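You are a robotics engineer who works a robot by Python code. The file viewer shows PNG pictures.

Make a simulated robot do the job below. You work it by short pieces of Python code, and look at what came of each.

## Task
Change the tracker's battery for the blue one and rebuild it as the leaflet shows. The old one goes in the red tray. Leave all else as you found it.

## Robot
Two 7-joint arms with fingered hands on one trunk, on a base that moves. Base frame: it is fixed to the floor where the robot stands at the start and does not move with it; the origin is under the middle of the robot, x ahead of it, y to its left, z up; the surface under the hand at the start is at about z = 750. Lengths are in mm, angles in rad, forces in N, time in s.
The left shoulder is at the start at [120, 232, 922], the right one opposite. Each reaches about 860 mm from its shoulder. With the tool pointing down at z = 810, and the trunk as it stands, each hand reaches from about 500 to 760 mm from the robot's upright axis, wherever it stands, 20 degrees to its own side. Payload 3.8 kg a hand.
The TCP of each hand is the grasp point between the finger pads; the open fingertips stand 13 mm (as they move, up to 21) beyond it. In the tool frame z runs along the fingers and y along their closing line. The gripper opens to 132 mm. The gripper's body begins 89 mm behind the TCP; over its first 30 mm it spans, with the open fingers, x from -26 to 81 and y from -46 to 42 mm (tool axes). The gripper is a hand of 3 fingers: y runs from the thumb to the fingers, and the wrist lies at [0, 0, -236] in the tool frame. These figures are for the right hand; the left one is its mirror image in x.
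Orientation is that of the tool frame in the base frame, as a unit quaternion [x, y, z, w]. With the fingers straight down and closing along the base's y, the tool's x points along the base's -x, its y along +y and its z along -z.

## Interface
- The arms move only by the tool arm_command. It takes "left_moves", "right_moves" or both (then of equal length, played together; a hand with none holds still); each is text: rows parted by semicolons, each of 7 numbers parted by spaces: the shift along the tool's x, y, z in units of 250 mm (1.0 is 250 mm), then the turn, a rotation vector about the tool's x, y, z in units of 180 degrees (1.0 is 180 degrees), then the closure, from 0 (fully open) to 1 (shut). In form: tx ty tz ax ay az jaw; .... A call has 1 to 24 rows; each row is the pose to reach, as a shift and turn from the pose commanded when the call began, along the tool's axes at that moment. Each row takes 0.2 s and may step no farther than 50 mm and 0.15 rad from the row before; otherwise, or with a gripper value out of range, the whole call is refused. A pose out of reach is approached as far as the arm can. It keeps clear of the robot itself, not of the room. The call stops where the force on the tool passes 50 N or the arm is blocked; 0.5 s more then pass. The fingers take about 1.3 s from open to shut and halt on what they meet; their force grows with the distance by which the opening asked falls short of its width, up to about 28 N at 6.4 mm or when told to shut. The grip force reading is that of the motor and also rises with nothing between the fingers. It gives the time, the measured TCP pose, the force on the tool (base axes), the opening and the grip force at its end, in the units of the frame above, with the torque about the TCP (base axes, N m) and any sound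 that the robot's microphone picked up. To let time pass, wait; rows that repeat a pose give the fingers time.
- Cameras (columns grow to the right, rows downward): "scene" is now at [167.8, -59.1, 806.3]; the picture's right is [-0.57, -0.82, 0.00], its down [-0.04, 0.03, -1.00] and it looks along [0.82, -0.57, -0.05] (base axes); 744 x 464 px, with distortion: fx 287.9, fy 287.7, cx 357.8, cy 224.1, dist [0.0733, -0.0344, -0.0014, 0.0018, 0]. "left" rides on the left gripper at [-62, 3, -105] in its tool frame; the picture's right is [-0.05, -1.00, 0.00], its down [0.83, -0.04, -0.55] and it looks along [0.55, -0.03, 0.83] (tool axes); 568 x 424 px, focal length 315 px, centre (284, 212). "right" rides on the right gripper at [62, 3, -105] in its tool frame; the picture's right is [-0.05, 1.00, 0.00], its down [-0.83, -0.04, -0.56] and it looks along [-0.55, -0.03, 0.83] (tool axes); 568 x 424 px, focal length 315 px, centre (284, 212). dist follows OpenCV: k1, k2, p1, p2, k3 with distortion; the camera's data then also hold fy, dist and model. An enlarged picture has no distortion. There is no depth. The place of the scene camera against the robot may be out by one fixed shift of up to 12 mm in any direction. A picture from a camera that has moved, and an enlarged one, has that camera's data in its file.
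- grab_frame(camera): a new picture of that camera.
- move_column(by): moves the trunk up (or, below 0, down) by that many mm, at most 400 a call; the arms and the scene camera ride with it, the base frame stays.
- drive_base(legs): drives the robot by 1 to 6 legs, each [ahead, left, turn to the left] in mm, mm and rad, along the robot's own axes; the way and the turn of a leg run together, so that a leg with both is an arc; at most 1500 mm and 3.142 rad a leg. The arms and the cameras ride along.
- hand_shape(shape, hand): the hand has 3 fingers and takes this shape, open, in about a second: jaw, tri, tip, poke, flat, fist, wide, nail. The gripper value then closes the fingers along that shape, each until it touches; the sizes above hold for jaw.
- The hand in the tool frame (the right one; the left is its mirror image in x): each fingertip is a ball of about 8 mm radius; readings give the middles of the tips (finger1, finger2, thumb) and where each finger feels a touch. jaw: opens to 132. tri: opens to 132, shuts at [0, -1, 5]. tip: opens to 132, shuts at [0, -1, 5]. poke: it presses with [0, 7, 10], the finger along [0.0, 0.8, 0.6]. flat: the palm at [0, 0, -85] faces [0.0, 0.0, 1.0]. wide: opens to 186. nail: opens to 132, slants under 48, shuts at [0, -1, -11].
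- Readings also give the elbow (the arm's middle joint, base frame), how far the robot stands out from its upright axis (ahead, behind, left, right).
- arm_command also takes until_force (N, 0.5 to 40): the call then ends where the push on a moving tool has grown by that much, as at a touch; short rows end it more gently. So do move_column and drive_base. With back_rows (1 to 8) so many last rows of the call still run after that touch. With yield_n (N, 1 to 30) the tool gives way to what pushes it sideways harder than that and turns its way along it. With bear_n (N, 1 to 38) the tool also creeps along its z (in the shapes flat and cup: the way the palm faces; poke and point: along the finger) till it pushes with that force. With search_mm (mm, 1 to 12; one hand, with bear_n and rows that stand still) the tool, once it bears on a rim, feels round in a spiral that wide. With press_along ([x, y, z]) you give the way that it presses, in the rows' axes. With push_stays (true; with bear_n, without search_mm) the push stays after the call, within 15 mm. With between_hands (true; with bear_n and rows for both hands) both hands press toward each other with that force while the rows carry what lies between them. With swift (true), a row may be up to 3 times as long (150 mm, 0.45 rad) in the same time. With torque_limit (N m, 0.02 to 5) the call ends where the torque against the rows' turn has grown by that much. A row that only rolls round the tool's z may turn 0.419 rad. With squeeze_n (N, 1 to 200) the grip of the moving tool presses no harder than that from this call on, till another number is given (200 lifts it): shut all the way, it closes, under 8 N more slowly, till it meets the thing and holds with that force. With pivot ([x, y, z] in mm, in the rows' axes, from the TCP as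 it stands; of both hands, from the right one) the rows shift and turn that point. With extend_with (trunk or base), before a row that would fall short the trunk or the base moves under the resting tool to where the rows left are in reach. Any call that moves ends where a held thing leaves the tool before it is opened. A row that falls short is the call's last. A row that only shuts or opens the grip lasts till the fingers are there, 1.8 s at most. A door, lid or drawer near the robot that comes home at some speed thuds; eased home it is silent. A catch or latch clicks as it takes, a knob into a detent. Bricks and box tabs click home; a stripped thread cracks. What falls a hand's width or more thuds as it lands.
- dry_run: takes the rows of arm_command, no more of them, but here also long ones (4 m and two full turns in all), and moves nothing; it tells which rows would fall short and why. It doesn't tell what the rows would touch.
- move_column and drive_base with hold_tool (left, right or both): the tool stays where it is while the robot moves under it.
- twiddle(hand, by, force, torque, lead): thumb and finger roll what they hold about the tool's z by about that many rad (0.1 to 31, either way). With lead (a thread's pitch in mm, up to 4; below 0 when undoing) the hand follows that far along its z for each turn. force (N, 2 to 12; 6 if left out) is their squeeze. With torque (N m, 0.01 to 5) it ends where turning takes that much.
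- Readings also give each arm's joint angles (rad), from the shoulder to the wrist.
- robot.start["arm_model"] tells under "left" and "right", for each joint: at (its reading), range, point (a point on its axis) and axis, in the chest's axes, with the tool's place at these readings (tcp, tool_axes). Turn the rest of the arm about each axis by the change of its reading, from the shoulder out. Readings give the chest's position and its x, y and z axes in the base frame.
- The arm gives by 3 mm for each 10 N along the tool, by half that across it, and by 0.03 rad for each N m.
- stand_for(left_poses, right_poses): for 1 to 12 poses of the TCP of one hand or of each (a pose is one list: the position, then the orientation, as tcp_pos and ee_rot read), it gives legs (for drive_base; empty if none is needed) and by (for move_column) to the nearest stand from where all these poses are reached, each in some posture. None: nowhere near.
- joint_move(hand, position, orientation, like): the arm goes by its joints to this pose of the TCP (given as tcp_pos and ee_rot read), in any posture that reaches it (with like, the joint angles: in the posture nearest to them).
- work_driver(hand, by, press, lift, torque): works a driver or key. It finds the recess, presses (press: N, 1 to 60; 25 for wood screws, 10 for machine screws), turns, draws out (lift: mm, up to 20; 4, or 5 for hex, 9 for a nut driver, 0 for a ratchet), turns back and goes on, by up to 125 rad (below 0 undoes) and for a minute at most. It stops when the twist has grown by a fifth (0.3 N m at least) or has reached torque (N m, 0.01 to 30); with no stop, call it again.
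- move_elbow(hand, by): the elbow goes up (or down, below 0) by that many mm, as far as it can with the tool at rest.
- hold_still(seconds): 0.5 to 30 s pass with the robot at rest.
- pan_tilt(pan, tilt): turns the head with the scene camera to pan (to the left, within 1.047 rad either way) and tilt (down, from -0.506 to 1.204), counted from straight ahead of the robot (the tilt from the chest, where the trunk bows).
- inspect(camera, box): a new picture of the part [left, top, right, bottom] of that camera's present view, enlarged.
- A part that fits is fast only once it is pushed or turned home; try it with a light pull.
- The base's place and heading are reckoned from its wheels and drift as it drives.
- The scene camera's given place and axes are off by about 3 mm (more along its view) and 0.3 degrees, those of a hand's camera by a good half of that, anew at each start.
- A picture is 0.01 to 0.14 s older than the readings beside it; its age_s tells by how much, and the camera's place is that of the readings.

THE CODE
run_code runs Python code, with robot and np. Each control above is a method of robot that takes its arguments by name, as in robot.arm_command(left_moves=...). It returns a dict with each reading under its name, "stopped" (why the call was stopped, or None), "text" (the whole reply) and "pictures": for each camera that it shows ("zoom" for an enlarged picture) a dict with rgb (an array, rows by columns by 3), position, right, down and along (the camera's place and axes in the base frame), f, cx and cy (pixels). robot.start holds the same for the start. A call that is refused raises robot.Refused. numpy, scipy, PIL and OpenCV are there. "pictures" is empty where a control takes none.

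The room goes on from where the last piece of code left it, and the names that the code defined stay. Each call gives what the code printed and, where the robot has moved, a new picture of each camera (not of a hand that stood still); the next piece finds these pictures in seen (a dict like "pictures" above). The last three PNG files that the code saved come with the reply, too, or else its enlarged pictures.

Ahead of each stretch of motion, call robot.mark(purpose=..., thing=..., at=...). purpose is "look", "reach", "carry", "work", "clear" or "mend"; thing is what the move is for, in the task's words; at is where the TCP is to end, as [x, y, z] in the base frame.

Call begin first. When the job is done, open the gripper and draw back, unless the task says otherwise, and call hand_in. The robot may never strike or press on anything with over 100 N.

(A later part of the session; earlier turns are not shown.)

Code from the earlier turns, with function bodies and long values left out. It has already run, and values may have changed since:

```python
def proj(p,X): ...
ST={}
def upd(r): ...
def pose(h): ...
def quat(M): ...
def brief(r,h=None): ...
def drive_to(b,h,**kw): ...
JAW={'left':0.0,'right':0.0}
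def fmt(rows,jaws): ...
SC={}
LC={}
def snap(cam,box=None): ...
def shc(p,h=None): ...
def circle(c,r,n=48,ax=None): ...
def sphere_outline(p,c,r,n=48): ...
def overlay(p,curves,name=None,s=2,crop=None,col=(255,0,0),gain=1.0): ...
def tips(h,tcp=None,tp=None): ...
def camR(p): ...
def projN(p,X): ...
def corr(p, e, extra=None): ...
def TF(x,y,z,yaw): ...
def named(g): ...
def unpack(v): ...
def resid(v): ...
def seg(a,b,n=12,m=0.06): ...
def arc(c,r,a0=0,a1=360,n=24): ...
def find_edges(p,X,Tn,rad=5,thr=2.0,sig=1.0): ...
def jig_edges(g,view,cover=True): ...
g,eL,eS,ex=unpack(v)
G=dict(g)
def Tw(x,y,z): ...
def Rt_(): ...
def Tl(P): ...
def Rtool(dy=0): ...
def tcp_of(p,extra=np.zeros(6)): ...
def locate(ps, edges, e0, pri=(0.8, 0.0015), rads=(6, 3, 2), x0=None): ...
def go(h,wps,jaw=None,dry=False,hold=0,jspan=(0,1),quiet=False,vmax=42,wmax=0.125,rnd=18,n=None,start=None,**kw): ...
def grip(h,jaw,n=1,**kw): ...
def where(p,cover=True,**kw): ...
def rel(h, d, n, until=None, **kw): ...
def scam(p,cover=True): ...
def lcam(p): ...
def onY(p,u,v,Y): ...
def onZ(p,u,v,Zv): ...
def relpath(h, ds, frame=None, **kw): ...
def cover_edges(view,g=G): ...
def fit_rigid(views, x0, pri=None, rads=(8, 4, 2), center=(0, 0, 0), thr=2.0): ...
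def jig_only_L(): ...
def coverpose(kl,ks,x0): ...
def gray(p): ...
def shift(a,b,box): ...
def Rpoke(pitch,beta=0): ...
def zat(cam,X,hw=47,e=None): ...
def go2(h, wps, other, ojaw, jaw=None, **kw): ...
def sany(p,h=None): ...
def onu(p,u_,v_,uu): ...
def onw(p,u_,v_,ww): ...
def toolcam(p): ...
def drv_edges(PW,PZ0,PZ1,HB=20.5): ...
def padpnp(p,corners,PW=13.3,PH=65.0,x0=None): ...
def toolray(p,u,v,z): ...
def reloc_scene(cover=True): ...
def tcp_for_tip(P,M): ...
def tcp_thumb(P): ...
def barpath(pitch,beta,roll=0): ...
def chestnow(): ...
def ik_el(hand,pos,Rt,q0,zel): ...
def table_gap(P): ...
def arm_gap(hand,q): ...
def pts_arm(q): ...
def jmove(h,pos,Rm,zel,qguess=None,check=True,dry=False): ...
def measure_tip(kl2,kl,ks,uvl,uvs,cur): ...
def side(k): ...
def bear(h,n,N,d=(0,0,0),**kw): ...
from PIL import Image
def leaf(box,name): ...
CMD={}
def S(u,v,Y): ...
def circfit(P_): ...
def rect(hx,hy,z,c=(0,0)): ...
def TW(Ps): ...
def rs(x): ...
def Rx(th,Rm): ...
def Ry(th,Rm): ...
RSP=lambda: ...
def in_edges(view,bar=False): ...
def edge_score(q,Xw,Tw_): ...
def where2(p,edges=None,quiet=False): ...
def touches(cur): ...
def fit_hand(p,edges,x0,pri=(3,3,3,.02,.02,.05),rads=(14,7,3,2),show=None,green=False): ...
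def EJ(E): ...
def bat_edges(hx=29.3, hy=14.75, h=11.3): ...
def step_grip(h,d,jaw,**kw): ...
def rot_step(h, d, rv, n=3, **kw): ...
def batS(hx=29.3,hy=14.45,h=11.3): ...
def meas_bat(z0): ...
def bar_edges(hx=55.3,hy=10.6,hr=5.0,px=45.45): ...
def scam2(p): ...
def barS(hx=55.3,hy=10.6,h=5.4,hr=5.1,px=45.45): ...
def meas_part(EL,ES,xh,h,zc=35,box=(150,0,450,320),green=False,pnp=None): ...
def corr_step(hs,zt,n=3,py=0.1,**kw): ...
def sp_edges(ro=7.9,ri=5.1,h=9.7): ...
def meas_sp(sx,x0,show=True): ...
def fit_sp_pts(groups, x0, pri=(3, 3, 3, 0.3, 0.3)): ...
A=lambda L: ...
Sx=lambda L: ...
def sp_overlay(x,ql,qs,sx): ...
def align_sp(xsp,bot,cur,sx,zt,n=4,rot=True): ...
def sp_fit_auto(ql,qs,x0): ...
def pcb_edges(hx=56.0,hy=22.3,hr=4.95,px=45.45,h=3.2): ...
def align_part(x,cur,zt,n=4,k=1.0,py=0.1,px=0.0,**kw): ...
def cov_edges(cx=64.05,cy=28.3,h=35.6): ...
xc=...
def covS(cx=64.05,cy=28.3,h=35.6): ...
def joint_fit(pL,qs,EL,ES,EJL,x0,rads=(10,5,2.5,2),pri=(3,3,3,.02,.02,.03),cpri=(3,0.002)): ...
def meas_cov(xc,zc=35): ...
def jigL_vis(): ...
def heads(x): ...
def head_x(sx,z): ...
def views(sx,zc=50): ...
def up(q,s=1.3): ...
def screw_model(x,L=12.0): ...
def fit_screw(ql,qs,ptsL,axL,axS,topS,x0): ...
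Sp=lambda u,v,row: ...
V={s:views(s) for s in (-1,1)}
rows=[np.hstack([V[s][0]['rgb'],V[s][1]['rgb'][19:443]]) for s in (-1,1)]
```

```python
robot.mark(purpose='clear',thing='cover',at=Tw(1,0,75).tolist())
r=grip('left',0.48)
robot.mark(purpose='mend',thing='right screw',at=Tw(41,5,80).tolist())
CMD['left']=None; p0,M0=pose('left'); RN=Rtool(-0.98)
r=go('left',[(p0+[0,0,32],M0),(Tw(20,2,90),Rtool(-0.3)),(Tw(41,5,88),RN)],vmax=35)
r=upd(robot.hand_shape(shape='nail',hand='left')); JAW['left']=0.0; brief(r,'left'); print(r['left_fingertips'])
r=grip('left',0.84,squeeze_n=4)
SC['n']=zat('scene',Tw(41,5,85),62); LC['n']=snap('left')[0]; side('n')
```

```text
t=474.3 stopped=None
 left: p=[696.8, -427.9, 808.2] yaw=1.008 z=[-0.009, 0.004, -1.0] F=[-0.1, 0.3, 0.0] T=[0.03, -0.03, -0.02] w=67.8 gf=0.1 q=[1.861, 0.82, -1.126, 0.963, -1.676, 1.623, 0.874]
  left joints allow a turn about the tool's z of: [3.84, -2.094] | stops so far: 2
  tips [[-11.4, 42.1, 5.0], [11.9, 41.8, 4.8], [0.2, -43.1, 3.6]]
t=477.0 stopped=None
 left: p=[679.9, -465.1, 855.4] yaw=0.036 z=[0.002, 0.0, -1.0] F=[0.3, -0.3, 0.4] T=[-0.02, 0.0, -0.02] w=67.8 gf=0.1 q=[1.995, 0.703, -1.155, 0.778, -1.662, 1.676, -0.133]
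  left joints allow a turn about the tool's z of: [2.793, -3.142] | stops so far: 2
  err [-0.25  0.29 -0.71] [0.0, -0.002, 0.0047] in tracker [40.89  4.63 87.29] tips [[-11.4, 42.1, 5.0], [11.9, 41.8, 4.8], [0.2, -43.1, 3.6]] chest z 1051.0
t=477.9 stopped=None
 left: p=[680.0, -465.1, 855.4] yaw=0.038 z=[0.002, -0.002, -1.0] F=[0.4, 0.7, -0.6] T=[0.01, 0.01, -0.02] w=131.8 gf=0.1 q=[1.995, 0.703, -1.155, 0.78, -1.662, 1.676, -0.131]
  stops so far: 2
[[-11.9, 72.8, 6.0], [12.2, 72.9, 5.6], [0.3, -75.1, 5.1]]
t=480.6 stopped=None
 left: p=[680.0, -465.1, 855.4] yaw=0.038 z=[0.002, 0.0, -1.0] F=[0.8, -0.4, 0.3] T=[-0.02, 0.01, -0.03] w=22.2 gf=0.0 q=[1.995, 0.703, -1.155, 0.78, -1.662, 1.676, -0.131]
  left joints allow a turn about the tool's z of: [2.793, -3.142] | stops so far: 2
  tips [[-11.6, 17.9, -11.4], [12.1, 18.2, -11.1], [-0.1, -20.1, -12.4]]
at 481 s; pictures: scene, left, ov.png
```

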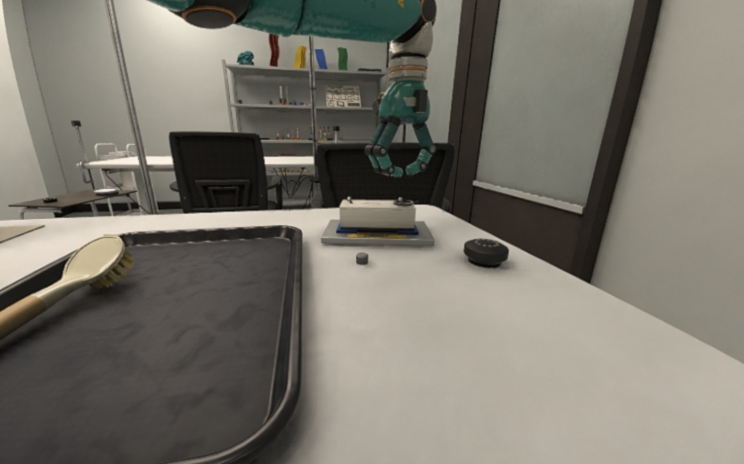

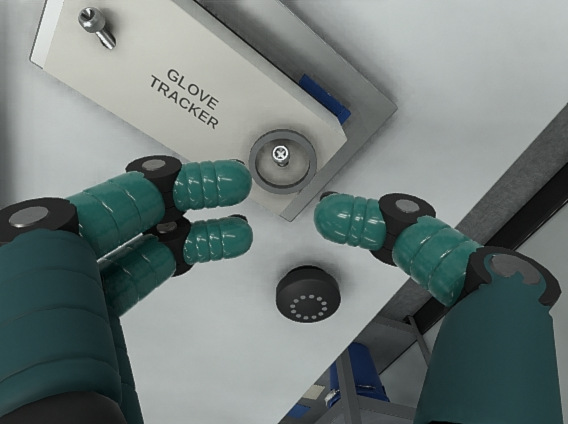

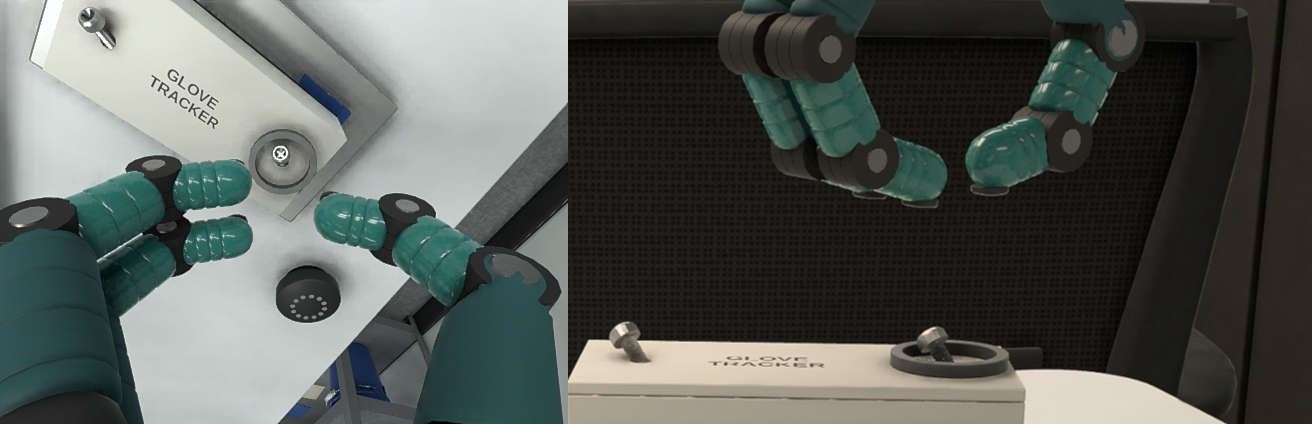

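```python
robot.mark(purpose='mend',thing='cover',at=Tw(0.5,-0.2,42).tolist())
r=go('left',[(Tw(15,1,86),Rtool(-0.3)),(Tw(0.5,-0.2,80),Rtool(0)),(Tw(0.5,-0.2,66),Rtool(0))],jaw=0.46,jspan=(0,0.7),vmax=35,hold=1)
LC['a']=zat('left',Tw(-10,0,25),150); cur=where2(LC['a'],edges=jig_edges(G,'L',True))
SC['a']=zat('scene',Tw(0,0,45),50); side('a')
```

```text
t=483.3 stopped=None
 left: p=[696.9, -428.4, 834.6] yaw=1.013 z=[0.005, -0.002, -1.0] F=[-0.4, -0.3, 1.0] T=[0.03, 0.0, -0.01] w=70.8 gf=0.0 q=[1.897, 0.841, -1.126, 0.99, -1.667, 1.651, 0.895]
  left joints allow a turn about the tool's z of: [3.84, -2.094] | stops so far: 2
  err [-0.34 -0.1   0.49] [-0.0016, -0.0054, 0.0019] in tracker [ 0.77 -0.44 66.49] tips [[-11.7, 43.9, 5.3], [12.1, 43.6, 5.7], [0.8, -45.3, 3.1]] chest z 1051.0
PnP tcp [ 1.   -0.11 67.59] rot [0.0048, 0.0033, 0.0026] | cam-read [-0.15 -0.98 66.59] | read [ 0.77 -0.44 66.49] | n 90 score 87 rms 0.32
at 483 s; pictures: scene, left, ov.png
```

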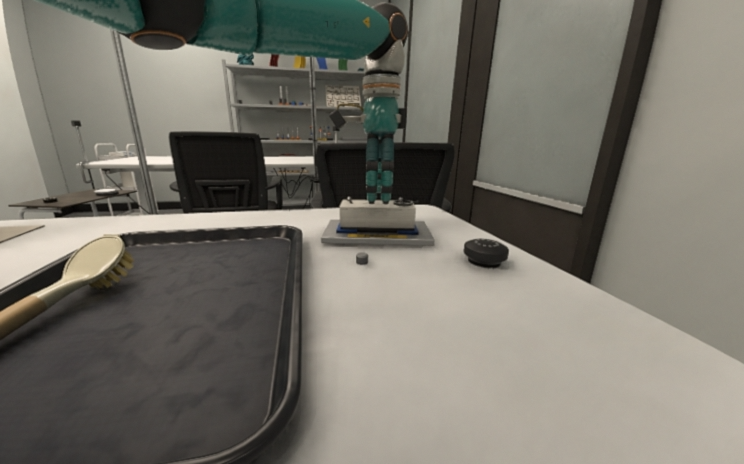

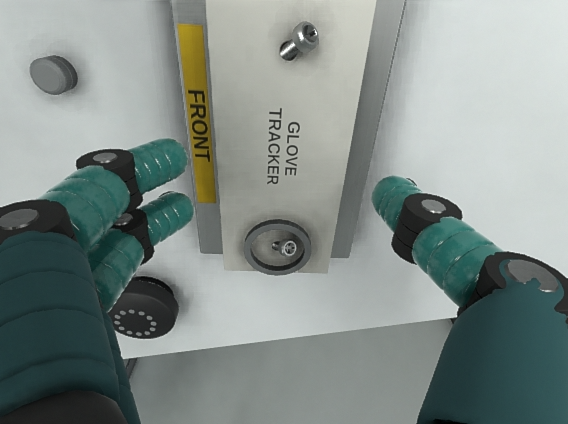

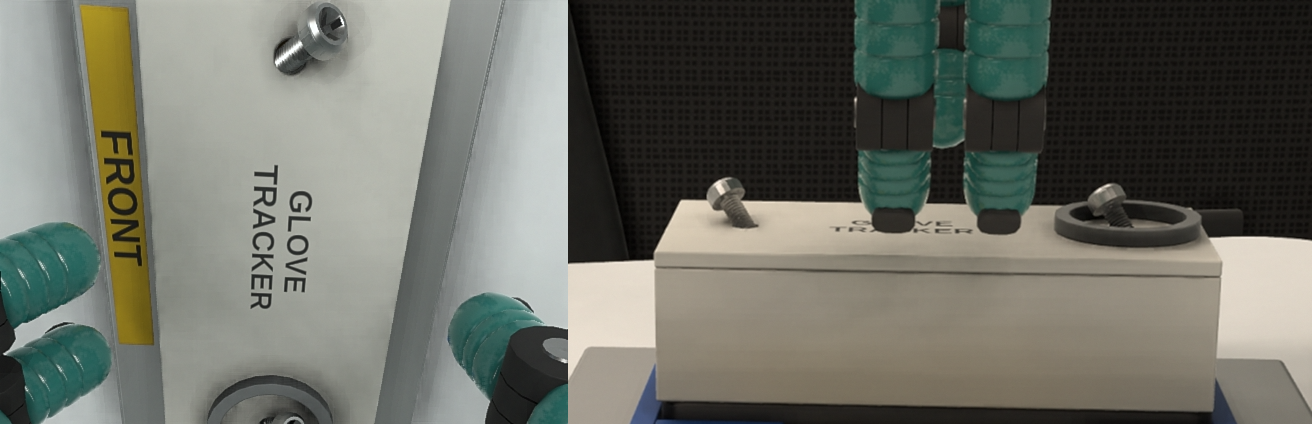

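```python
r=go('left',[(Tw(0.3,-0.35,41.5),Rtool(0))],start=cur,jaw=0.52); CMD['left']=None
r=grip('left',0.63,squeeze_n=8)
robot.mark(purpose='mend',thing='cover',at=Tw(55,-190,15).tolist())
if all(t is not None for t in r.get('left_touch',[None])):
    r=relpath('left',[(0,0,1.5),(0,0,4),(0,0,8),(0,0,13),(0,0,18)],until_force=4)
SC['a']=zat('scene',Tw(0,0,55),50); LC['a']=snap('left',[130,0,470,340])[0]; side('a')
```

```text
t=484.4 stopped=None
 left: p=[697.3, -427.8, 808.1] yaw=1.015 z=[0.0, 0.0, -1.0] F=[0.3, -0.2, 0.3] T=[-0.01, 0.04, -0.03] w=68.7 gf=4.1 q=[1.859, 0.829, -1.133, 0.977, -1.676, 1.613, 0.887]
  left joints allow a turn about the tool's z of: [3.84, -2.094] | stops so far: 2
  err [ 0.08  0.25 -1.51] [0.0, 0.0, 0.0037] in tracker [ 0.04 -0.42 39.99] tips [[-12.2, 41.5, 3.7], [12.0, 39.9, 4.5], [0.1, -40.4, 2.0]] chest z 1051.0
t=485.5 stopped=None
 left: p=[698.0, -428.3, 809.6] yaw=1.015 z=[0.0, 0.0, -1.0] F=[-0.6, -0.7, 1.0] T=[0.02, 0.01, 0.0] w=55.4 gf=6.9 q=[1.859, 0.829, -1.133, 0.979, -1.676, 1.614, 0.887]
  left_touch: [[-12.0, 28.6, -1.8], [12.2, 29.3, -2.5], [0.0, -28.3, -2.4]] | left joints allow a turn about the tool's z of: [3.84, -2.094] | stops so far: 2
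  tips [[-11.0, 33.5, -7.0], [12.0, 33.5, -7.3], [-0.5, -35.8, -4.2]]
t=486.9 stopped=None
 left: p=[696.5, -429.0, 826.0] yaw=1.015 z=[0.0, 0.0, -1.0] F=[-0.3, 0.1, 0.1] T=[-0.02, -0.03, 0.02] w=49.8 gf=6.8 q=[1.887, 0.834, -1.127, 0.977, -1.667, 1.642, 0.888]
  left_touch: [[-11.5, 29.3, -2.9], [10.6, 29.4, -2.3], [0.1, -29.2, -6.5]] | left joints allow a turn about the tool's z of: [3.84, -2.094] | stops so far: 2
  in tracker [ 1.49 -0.46 57.89]
at 487 s; pictures: scene, left, ov.png
```

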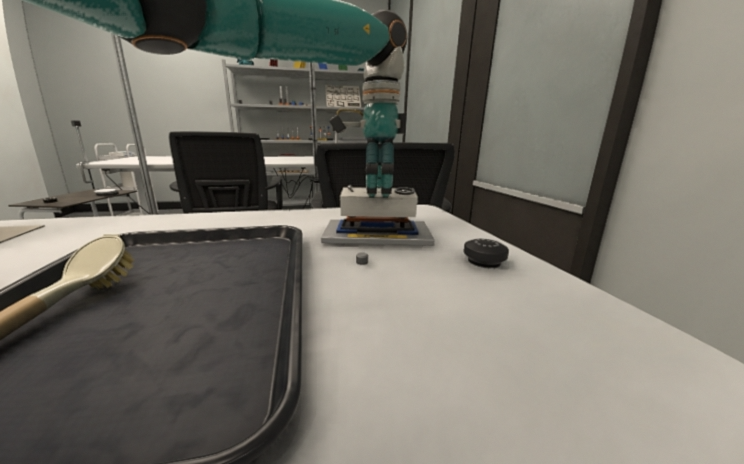

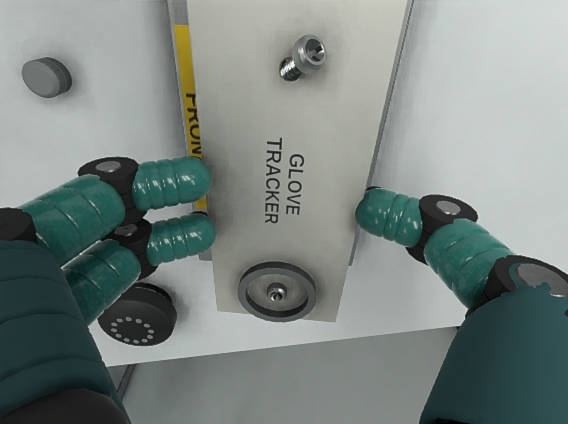

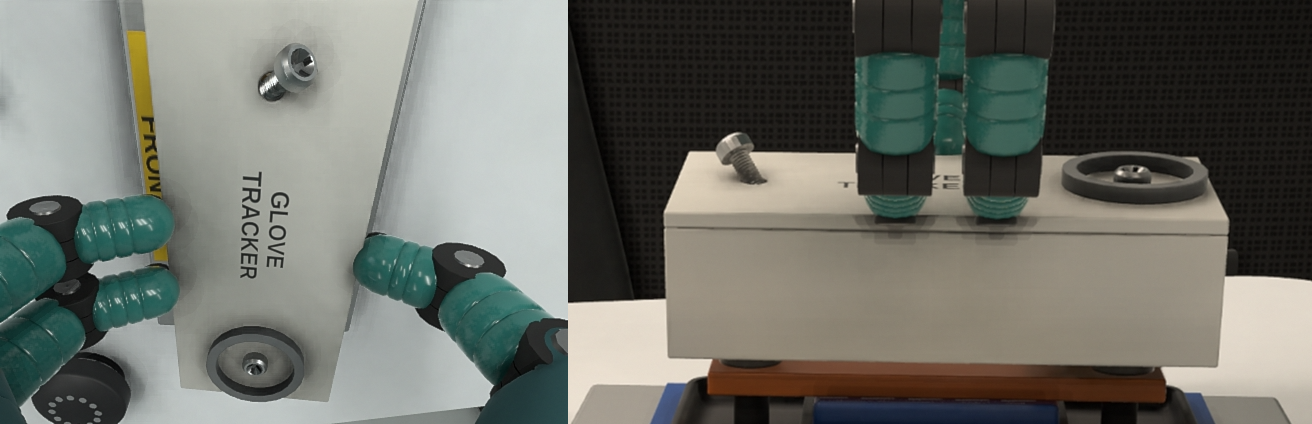

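```python
xc=fit_hand(LC['a'],cov_edges(),[-0.7,0,1.5,0.06,0,0],pri=(3,3,4,.08,.03,.05),rads=(16,8,4,2))
x,cur,qs=meas_cov(xc,45)
print(ST['left_fingertips'])
```

```text
in hand [-0.99, 0.3, 6.67] [0.0793, -0.0068, -0.0012] n 64 of 88 rms 0.35
part [0.94, 0.1, 66.4] [0.0805, -0.0001, 0.0029] tcp [ 0.97 -0.2  60.02] n [63, 82, 52] rms 0.58
[[-12.0, 31.5, -10.3], [11.5, 31.3, -9.5], [-0.8, -36.0, -6.8]]
at 487 s; pictures: ov.png
```

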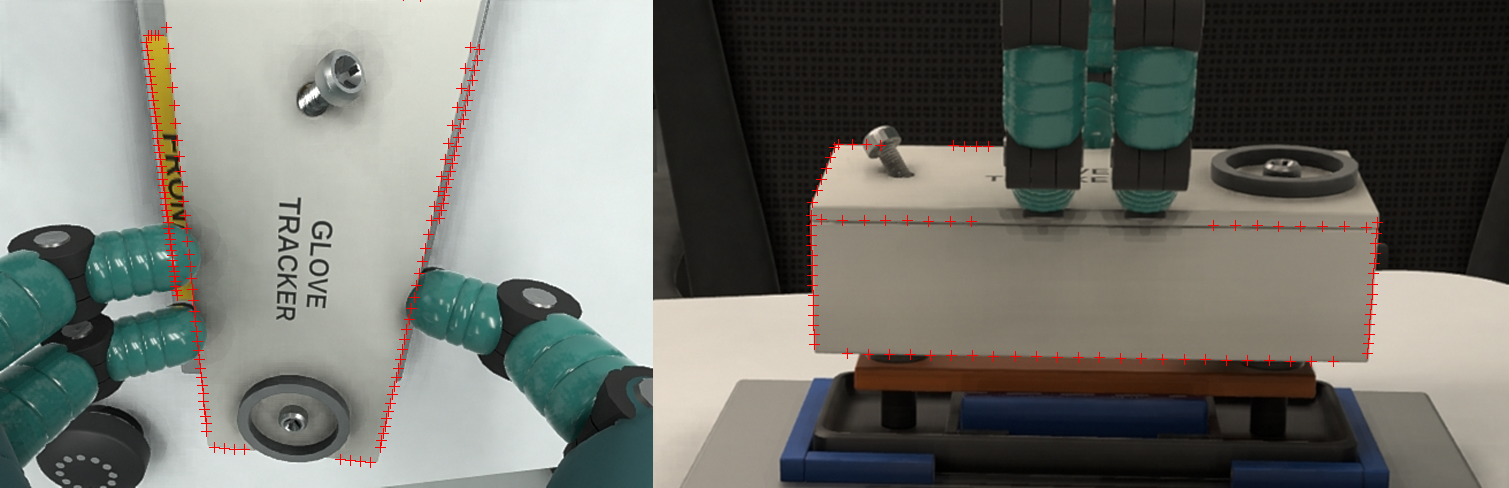

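```python
JAW['left']=0.66
r=align_part(x,cur,54.2,n=6,k=0.95,px=0.1,py=0.0,until_force=4)
print(r['left_fingertips'])
LC['a']=snap('left',[130,0,470,340])[0]; xc=fit_hand(LC['a'],cov_edges(),xc,pri=(3,3,4,.08,.03,.05),rads=(16,8,4,2))
x,cur,qs=meas_cov(xc,35)
def head_pos(sx,x,dz=0.0):
    # one screw head from both cameras; returns the middle of its underside
    c=proj(lcam(LC['a']),Tw(x[0]+sx*45.45,x[1],x[2]+2+dz)); p0,_=snap('left'); p0['x']=LC['a']['x']; c=proj(lcam(p0),Tw(x[0]+sx*45.45,x[1],x[2]+2+dz))
    z=snap('left',[c[0]-35,max(0,c[1]-26),c[0]+35,max(0,c[1]-26)+52])[0]; z['x']=LC['a']['x']; ql=lcam(z)
    ps=zat('scene',Tw(sx*45,0,x[2]+3),11); qs=corr(ps,eS,SC['a']['x'])
    EL=EJ([arc((0,0,3.6),3.6,n=24),arc((0,0,0.1),4.5,120,240,n=10)]); ES=EJ([seg((s*4.5,0,0.8),(s*4.5,0,2.4),4) for s in (-1,1)]+[arc((0,0,3.6),3.6,60,120,n=5)])
    y,W=fit_rigid([(ql,EL),(qs,ES)],[x[0]+sx*45.45,x[1],x[2]+dz,0,0,0],pri=[2,2,1.5,0.01,0.01,1e-4],rads=(20,10,5,3))
    a=overlay(ql,[W(circle((0,0,3.6),3.6))],None,s=1); b=overlay(qs,[W(circle((0,0,3.6),3.6)),W(circle((0,0,0),4.5))],None,s=1)
    return y[:3],np.hstack([a[:420],b[19:439]])
h,im=head_pos(1,x); Image.fromarray(im).save('ov2.png')
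```

```text
d [ -0.84  -0.58 -12.16] rv [-0.08  0.   -0.  ]
t=488.4 stopped=None
 left: p=[697.6, -425.2, 814.8] yaw=1.009 z=[-0.072, 0.04, -0.997] F=[-0.2, 0.8, -0.8] T=[0.0, 0.0, 0.02] w=49.8 gf=7.9 q=[1.887, 0.78, -1.126, 0.836, -1.63, 1.672, 0.796]
  left_touch: [[-12.1, 29.1, -2.3], [10.3, 29.1, -2.7], [0.4, -29.1, -7.2]] | left joints allow a turn about the tool's z of: [3.665, -2.094] | stops so far: 2
  in tracker [-2.32 -1.54 46.69] F [-0.6 -0.6 -0.8]
[[-12.0, 31.5, -10.3], [11.5, 31.3, -9.5], [-0.8, -36.0, -6.8]]
in hand [-0.98, 0.15, 6.71] [0.0857, -0.0074, -0.0012] n 64 of 88 rms 0.31
part [-0.7, -0.55, 54.85] [0.0077, -0.0067, -0.0054] tcp [-0.61 -1.21 48.42] n [63, 81, 52] rms 0.54
fit [44.68, -1.01, 54.51] [0.0007, 0.0028, 0.0] n [23, 8] rms 1.11
at 488 s; pictures: scene, left, ov.png, ov2.png
```

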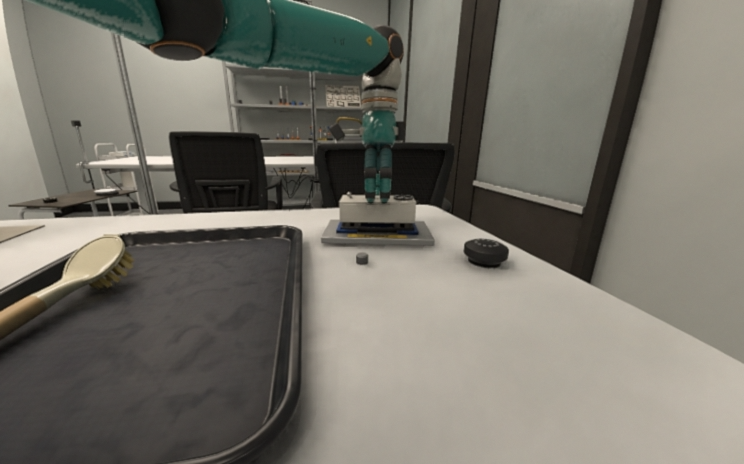

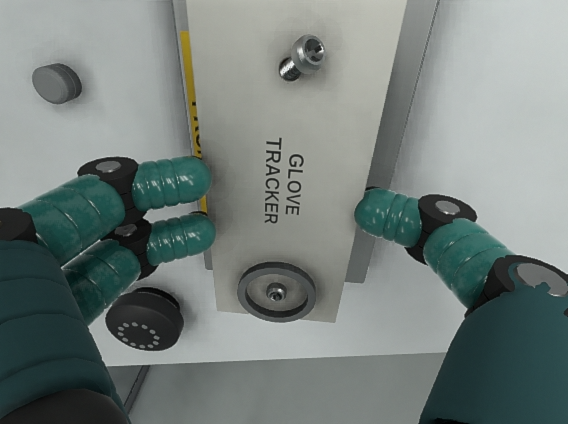

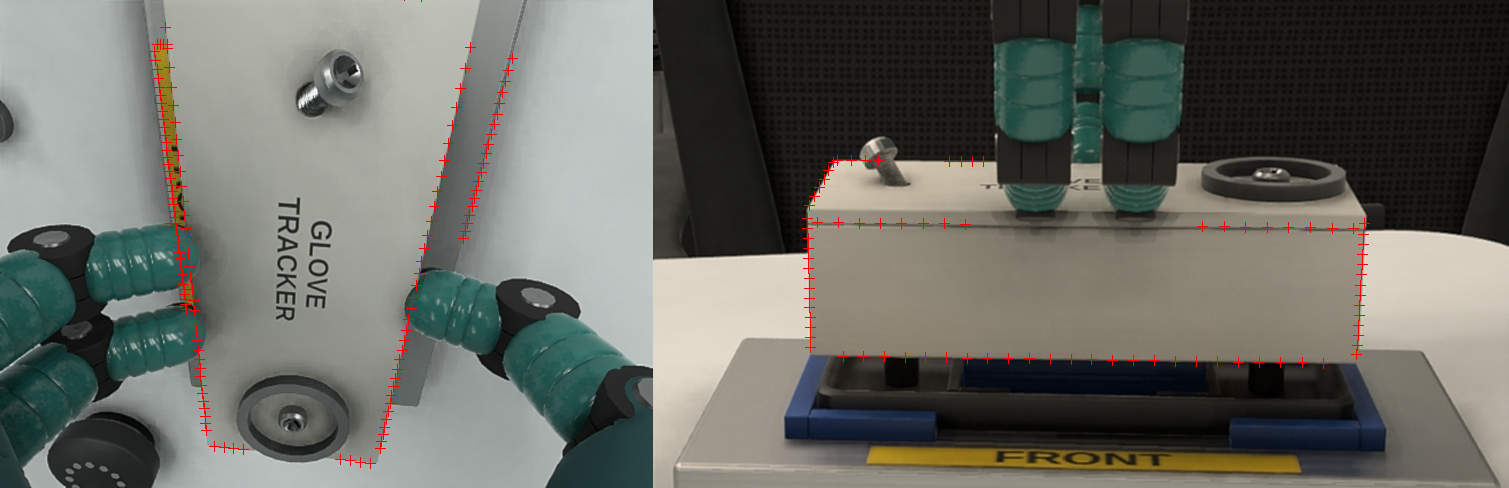

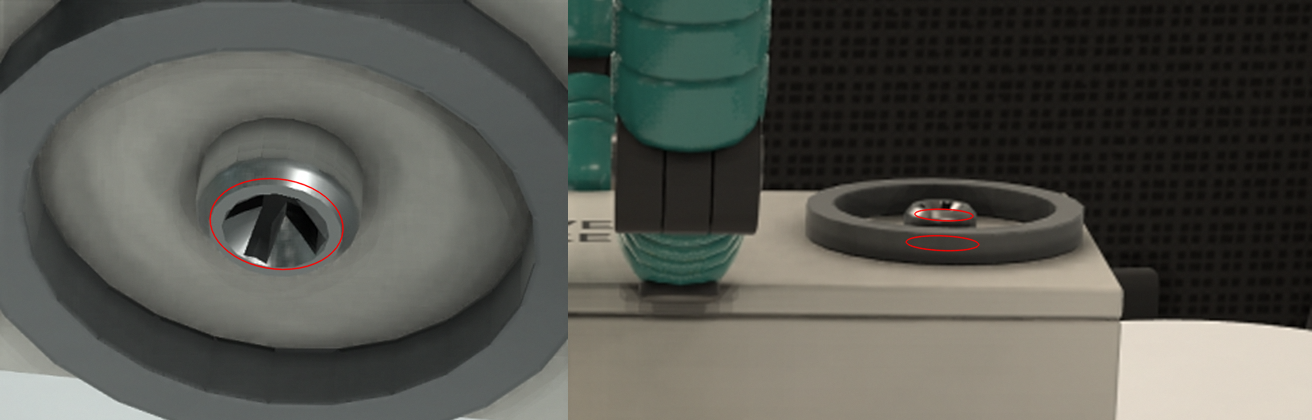

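```python
import inspect as _ins
x,cur,qs=meas_cov(xc,45)
print(x.round(3), Tl(cur[0]).round(2))
a,b=views(1,56); c,d=views(-1,56)
def rs(im,w,h): return np.array(Image.fromarray(im).resize((w,h)))
Image.fromarray(np.vstack([np.hstack([rs(a['rgb'],568,424),rs(b['rgb'],680,424)]),np.hstack([rs(c['rgb'],568,424),rs(d['rgb'],680,424)])])).save('v.png')
p,_=snap('left'); Image.fromarray(p['rgb']).resize((1136,848)).save('l.png')
```

```text
part [-0.63, -0.54, 54.79] [0.0063, -0.0061, -0.0053] tcp [-0.6  -1.22 48.39] n [63, 82, 52] rms 0.53
[-0.63 -0.54 54.79  0.01 -0.01 -0.01] [-0.6  -1.22 48.39]
at 488 s; pictures: ov.png, v.png, l.png
```

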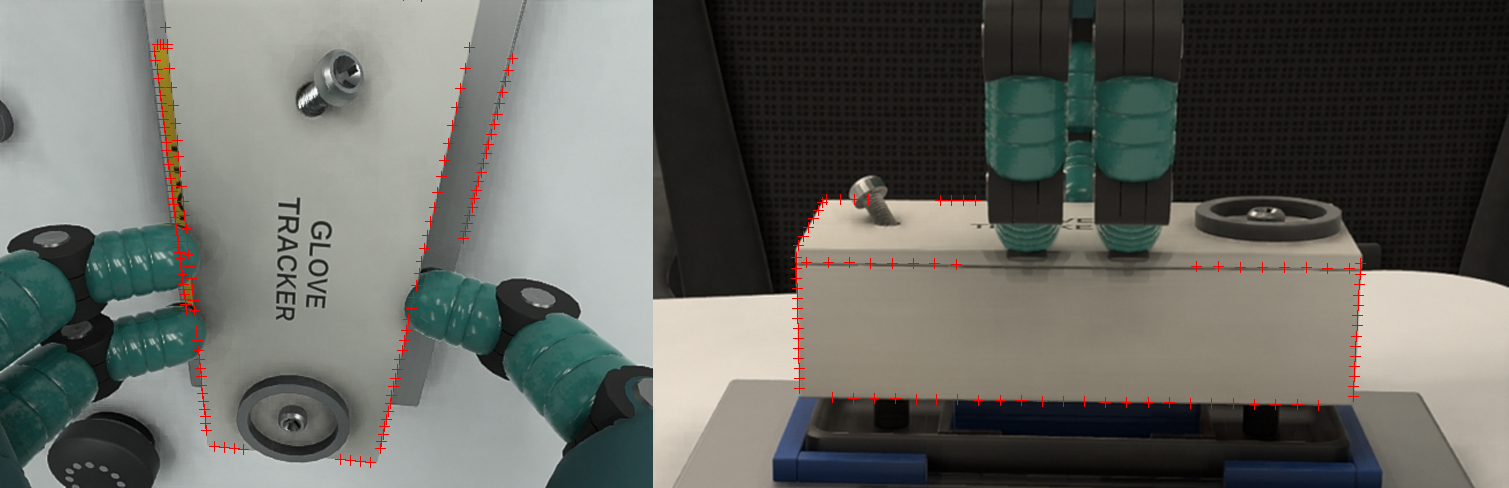

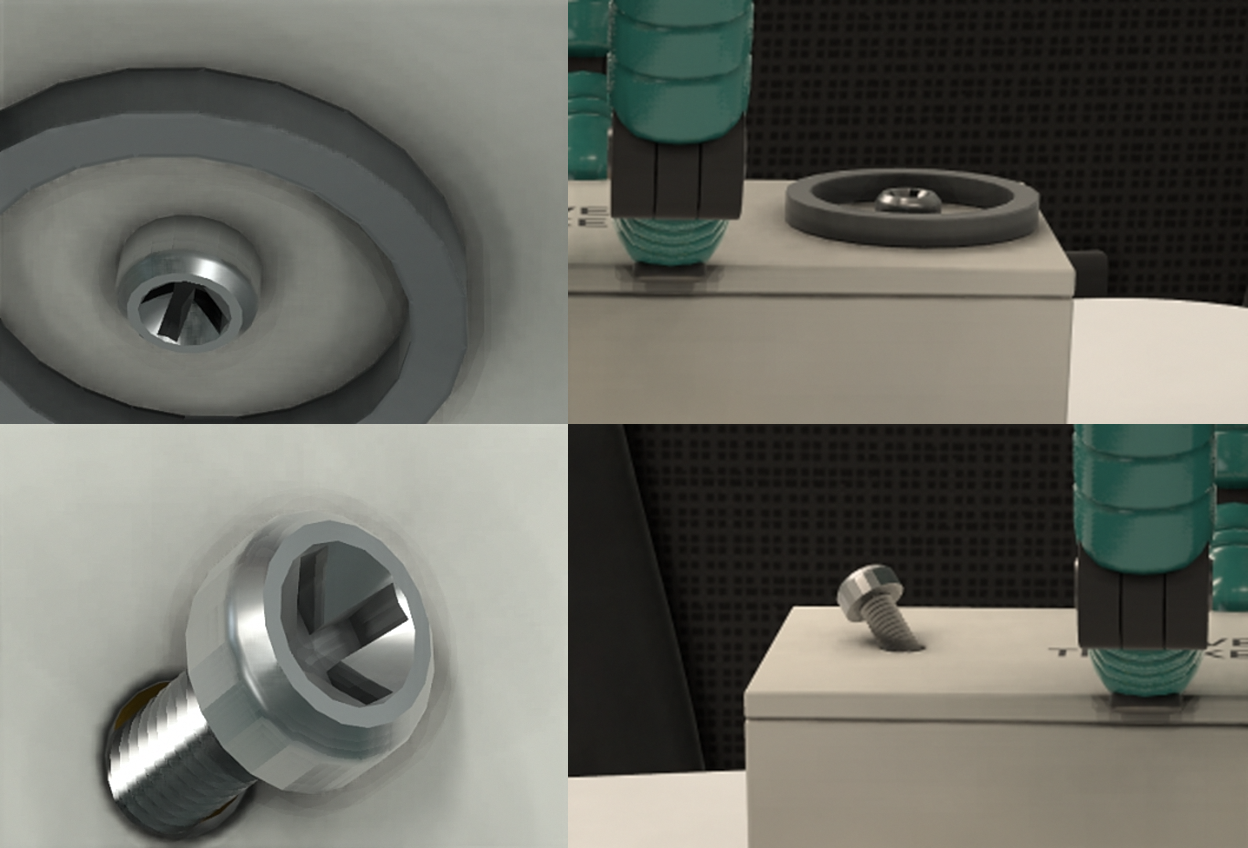

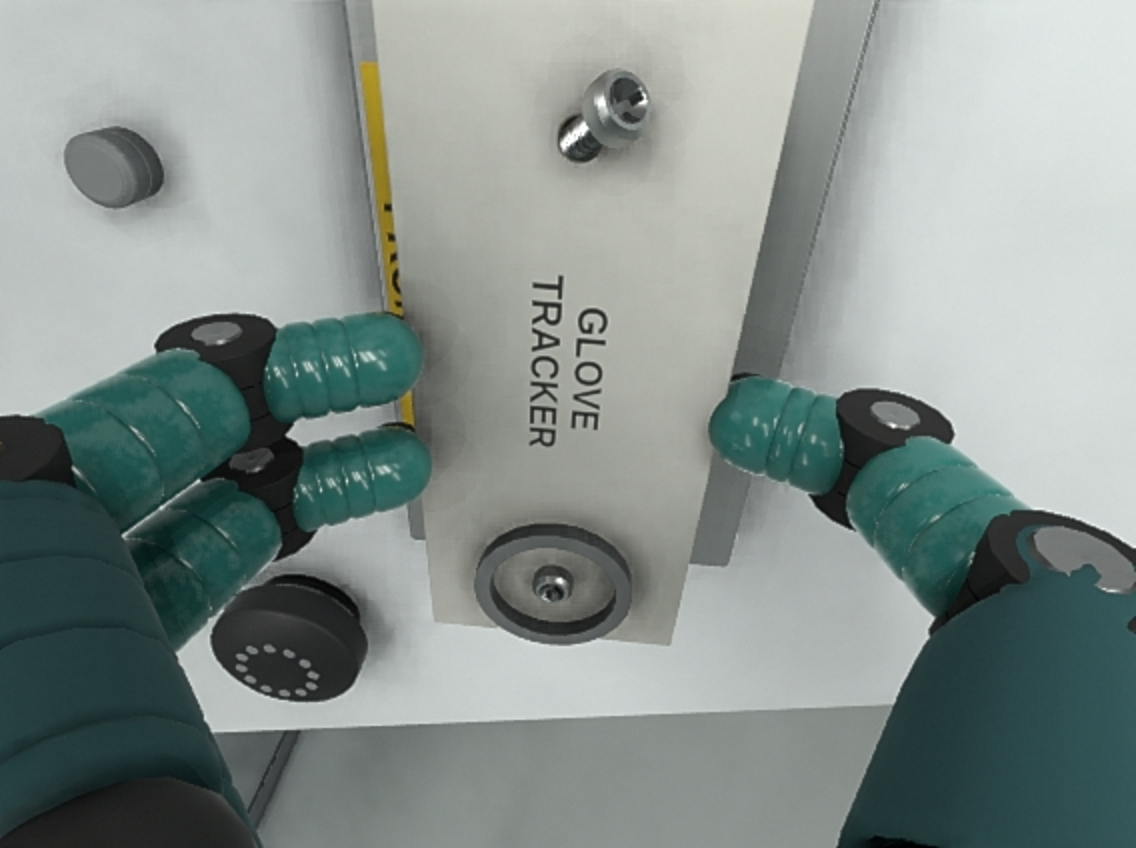

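```python
y0,im0=head_pos(1,x,1.0); print('before',y0.round(2))
a0,b0=views(1,57)
robot.mark(purpose='mend',thing='cover with its screws',at=Tw(0.3,-0.2,50.4).tolist())
r=relpath('left',[(0,0,1.2),(0.3,0.3,2.0),(0.85,0.9,2.0)])
x,cur,qs=meas_cov(xc,45)
y1,im1=head_pos(1,x,0.0); print('after',y1.round(2))
a,b=views(1,59)
Image.fromarray(np.vstack([np.hstack([rs(a0['rgb'],568,424),rs(b0['rgb'],680,424)]),np.hstack([rs(a['rgb'],568,424),rs(b['rgb'],680,424)])])).save('v.png')
Image.fromarray(np.vstack([im0,im1])).save('l.png')
```

```text
fit [44.4, -1.01, 55.2] [0.0029, 0.002, 0.0] n [31, 11] rms 0.91
before [44.4  -1.01 55.2 ]
t=489.3 stopped=None
 left: p=[698.5, -427.7, 816.3] yaw=1.009 z=[-0.072, 0.04, -0.997] F=[-0.3, 0.1, -0.8] T=[-0.01, 0.01, -0.01] w=49.8 gf=7.8 q=[1.894, 0.773, -1.127, 0.822, -1.632, 1.674, 0.789]
  left_touch: [[-11.6, 28.3, -2.2], [10.8, 29.1, -1.6], [0.6, -28.7, -6.9]] | left joints allow a turn about the tool's z of: [3.665, -2.094] | stops so far: 2
  in tracker [-0.68  0.55 48.19]
part [0.57, 0.55, 56.56] [0.0071, -0.0057, -0.0044] tcp [ 0.7  -0.12 50.12] n [63, 81, 53] rms 0.59
fit [45.99, 0.11, 56.18] [0.0005, 0.0029, 0.0] n [23, 8] rms 1.12
after [45.99  0.11 56.18]
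at 489 s; pictures: scene, ov.png, v.png, l.png
```

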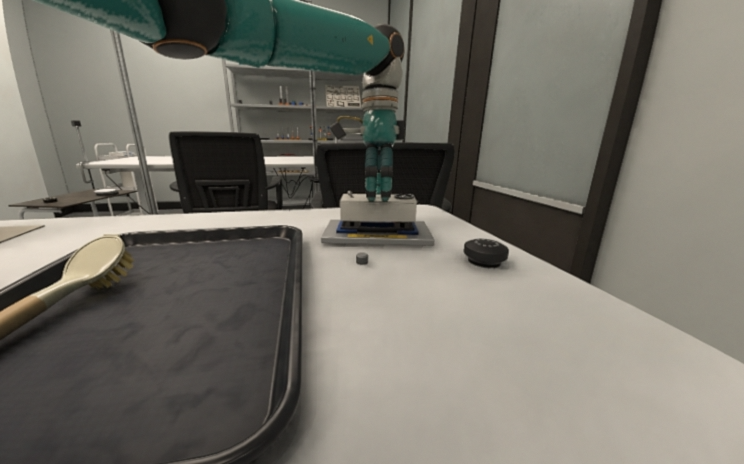

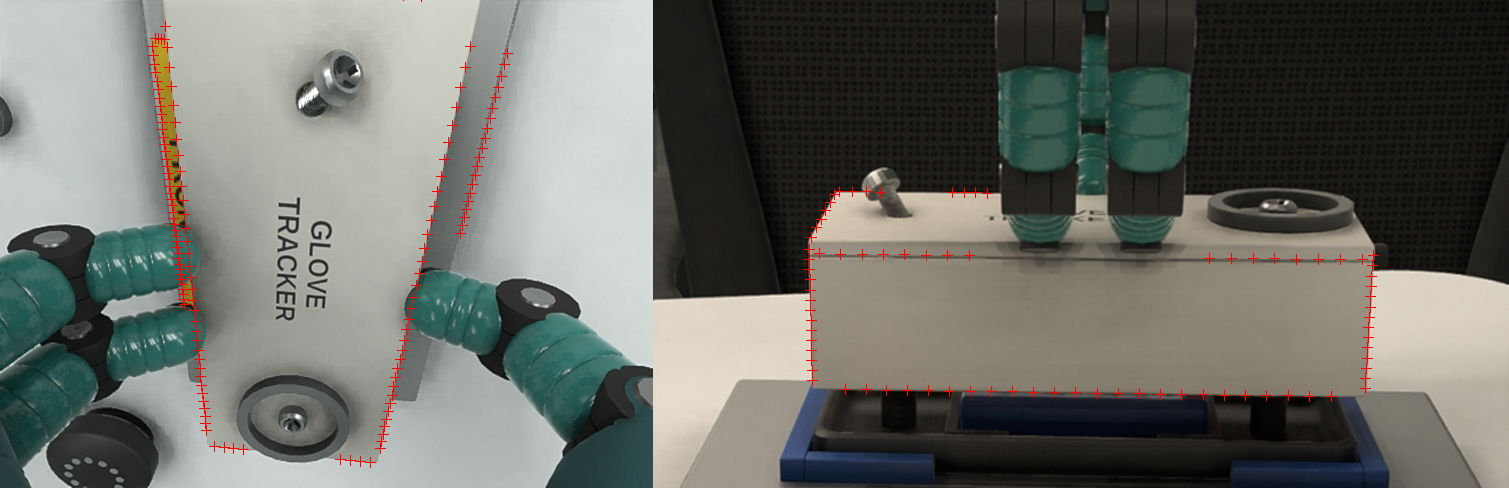

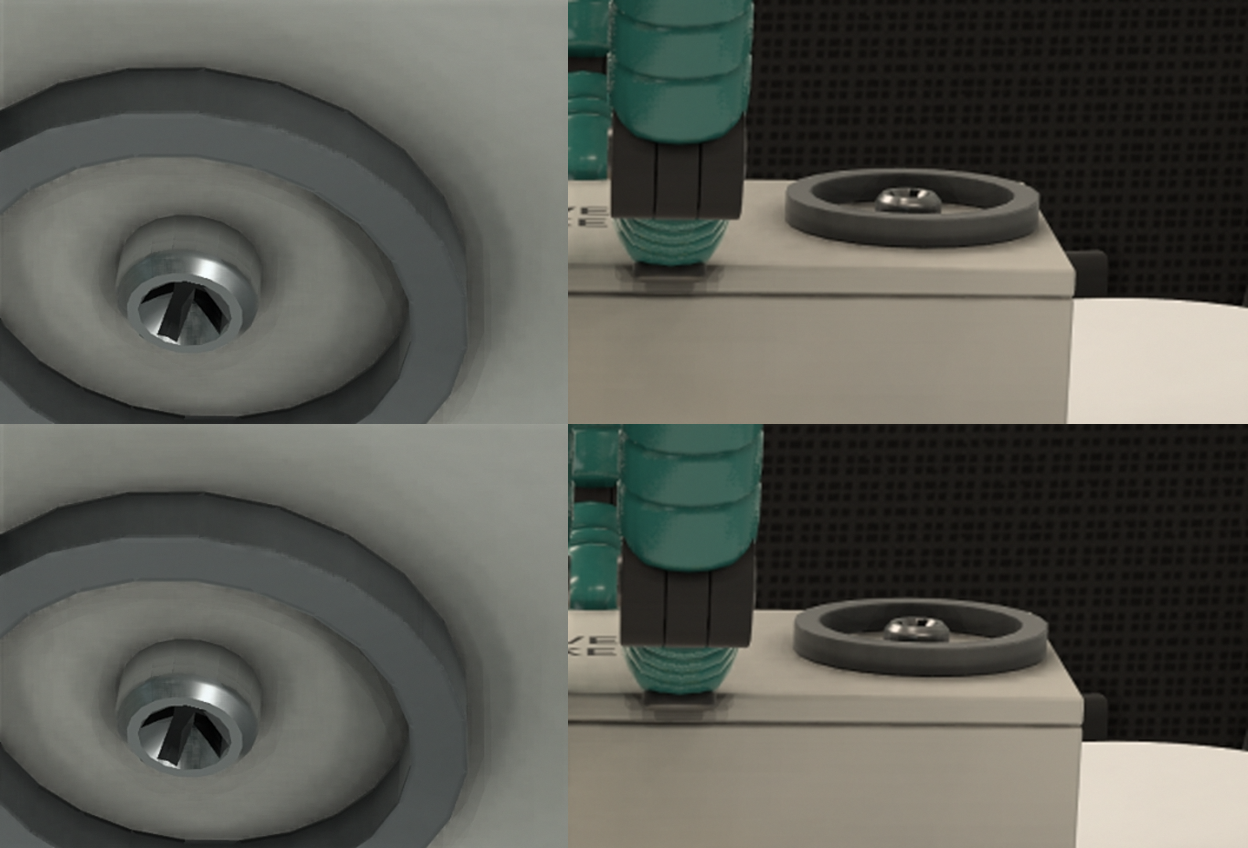

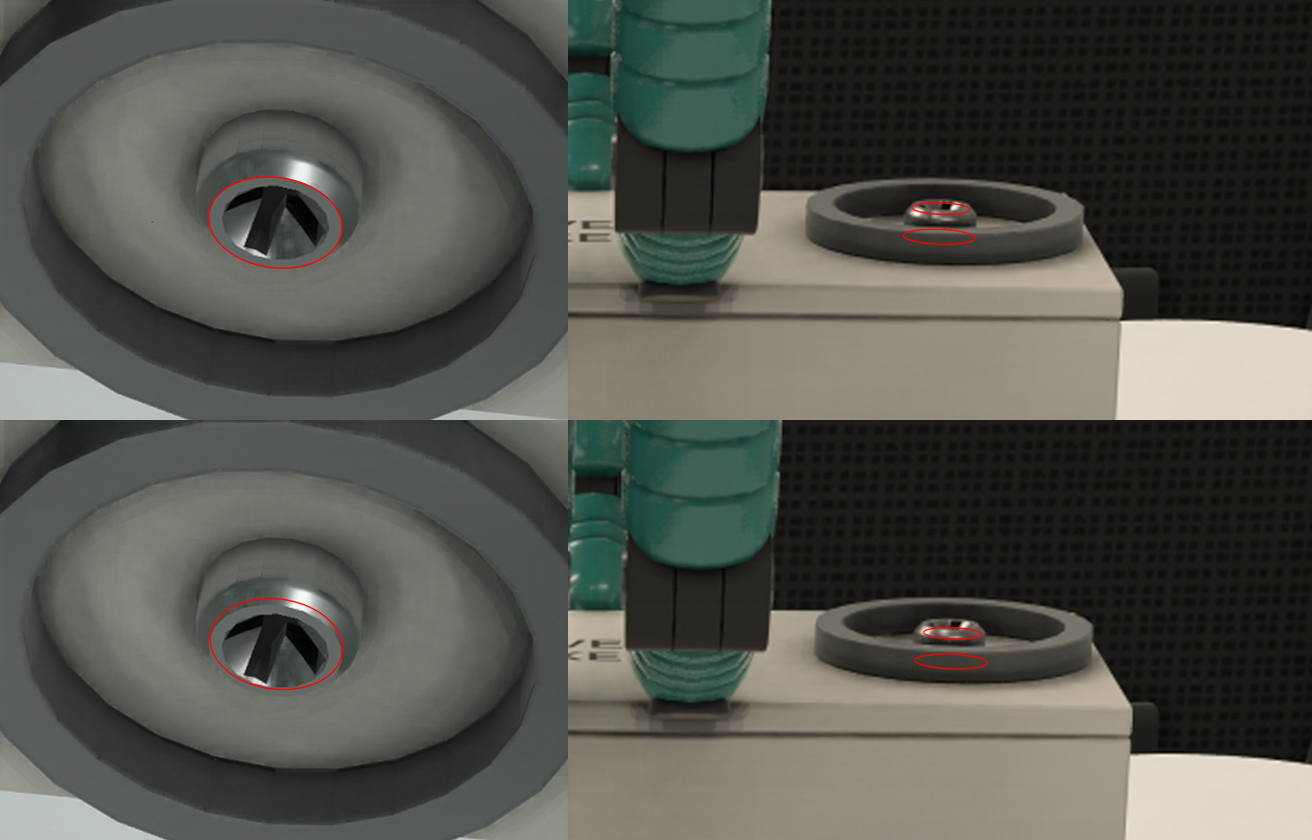

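```python
c=proj(lcam(LC['a']),Tw(45.5,0.2,59))
z=snap('left',[c[0]-22,c[1]-16,c[0]+22,c[1]+17])[0]; z['x']=LC['a']['x']; ql=lcam(z)
ps=zat('scene',Tw(45.5,0,60),9); qs=corr(ps,eS,SC['a']['x'])
print(z['rgb'].shape,ps['rgb'].shape, z['f'], ps['f'])
Image.fromarray(z['rgb']).resize((z['rgb'].shape[1]*2,z['rgb'].shape[0]*2),Image.BICUBIC).save('v.png')
Image.fromarray(ps['rgb']).resize((ps['rgb'].shape[1]*2,ps['rgb'].shape[0]*2),Image.BICUBIC).save('l.png')
```

```text
(424, 568, 3) (462, 744, 3) 4049.3 4040.5
at 489 s; pictures: v.png, l.png
```

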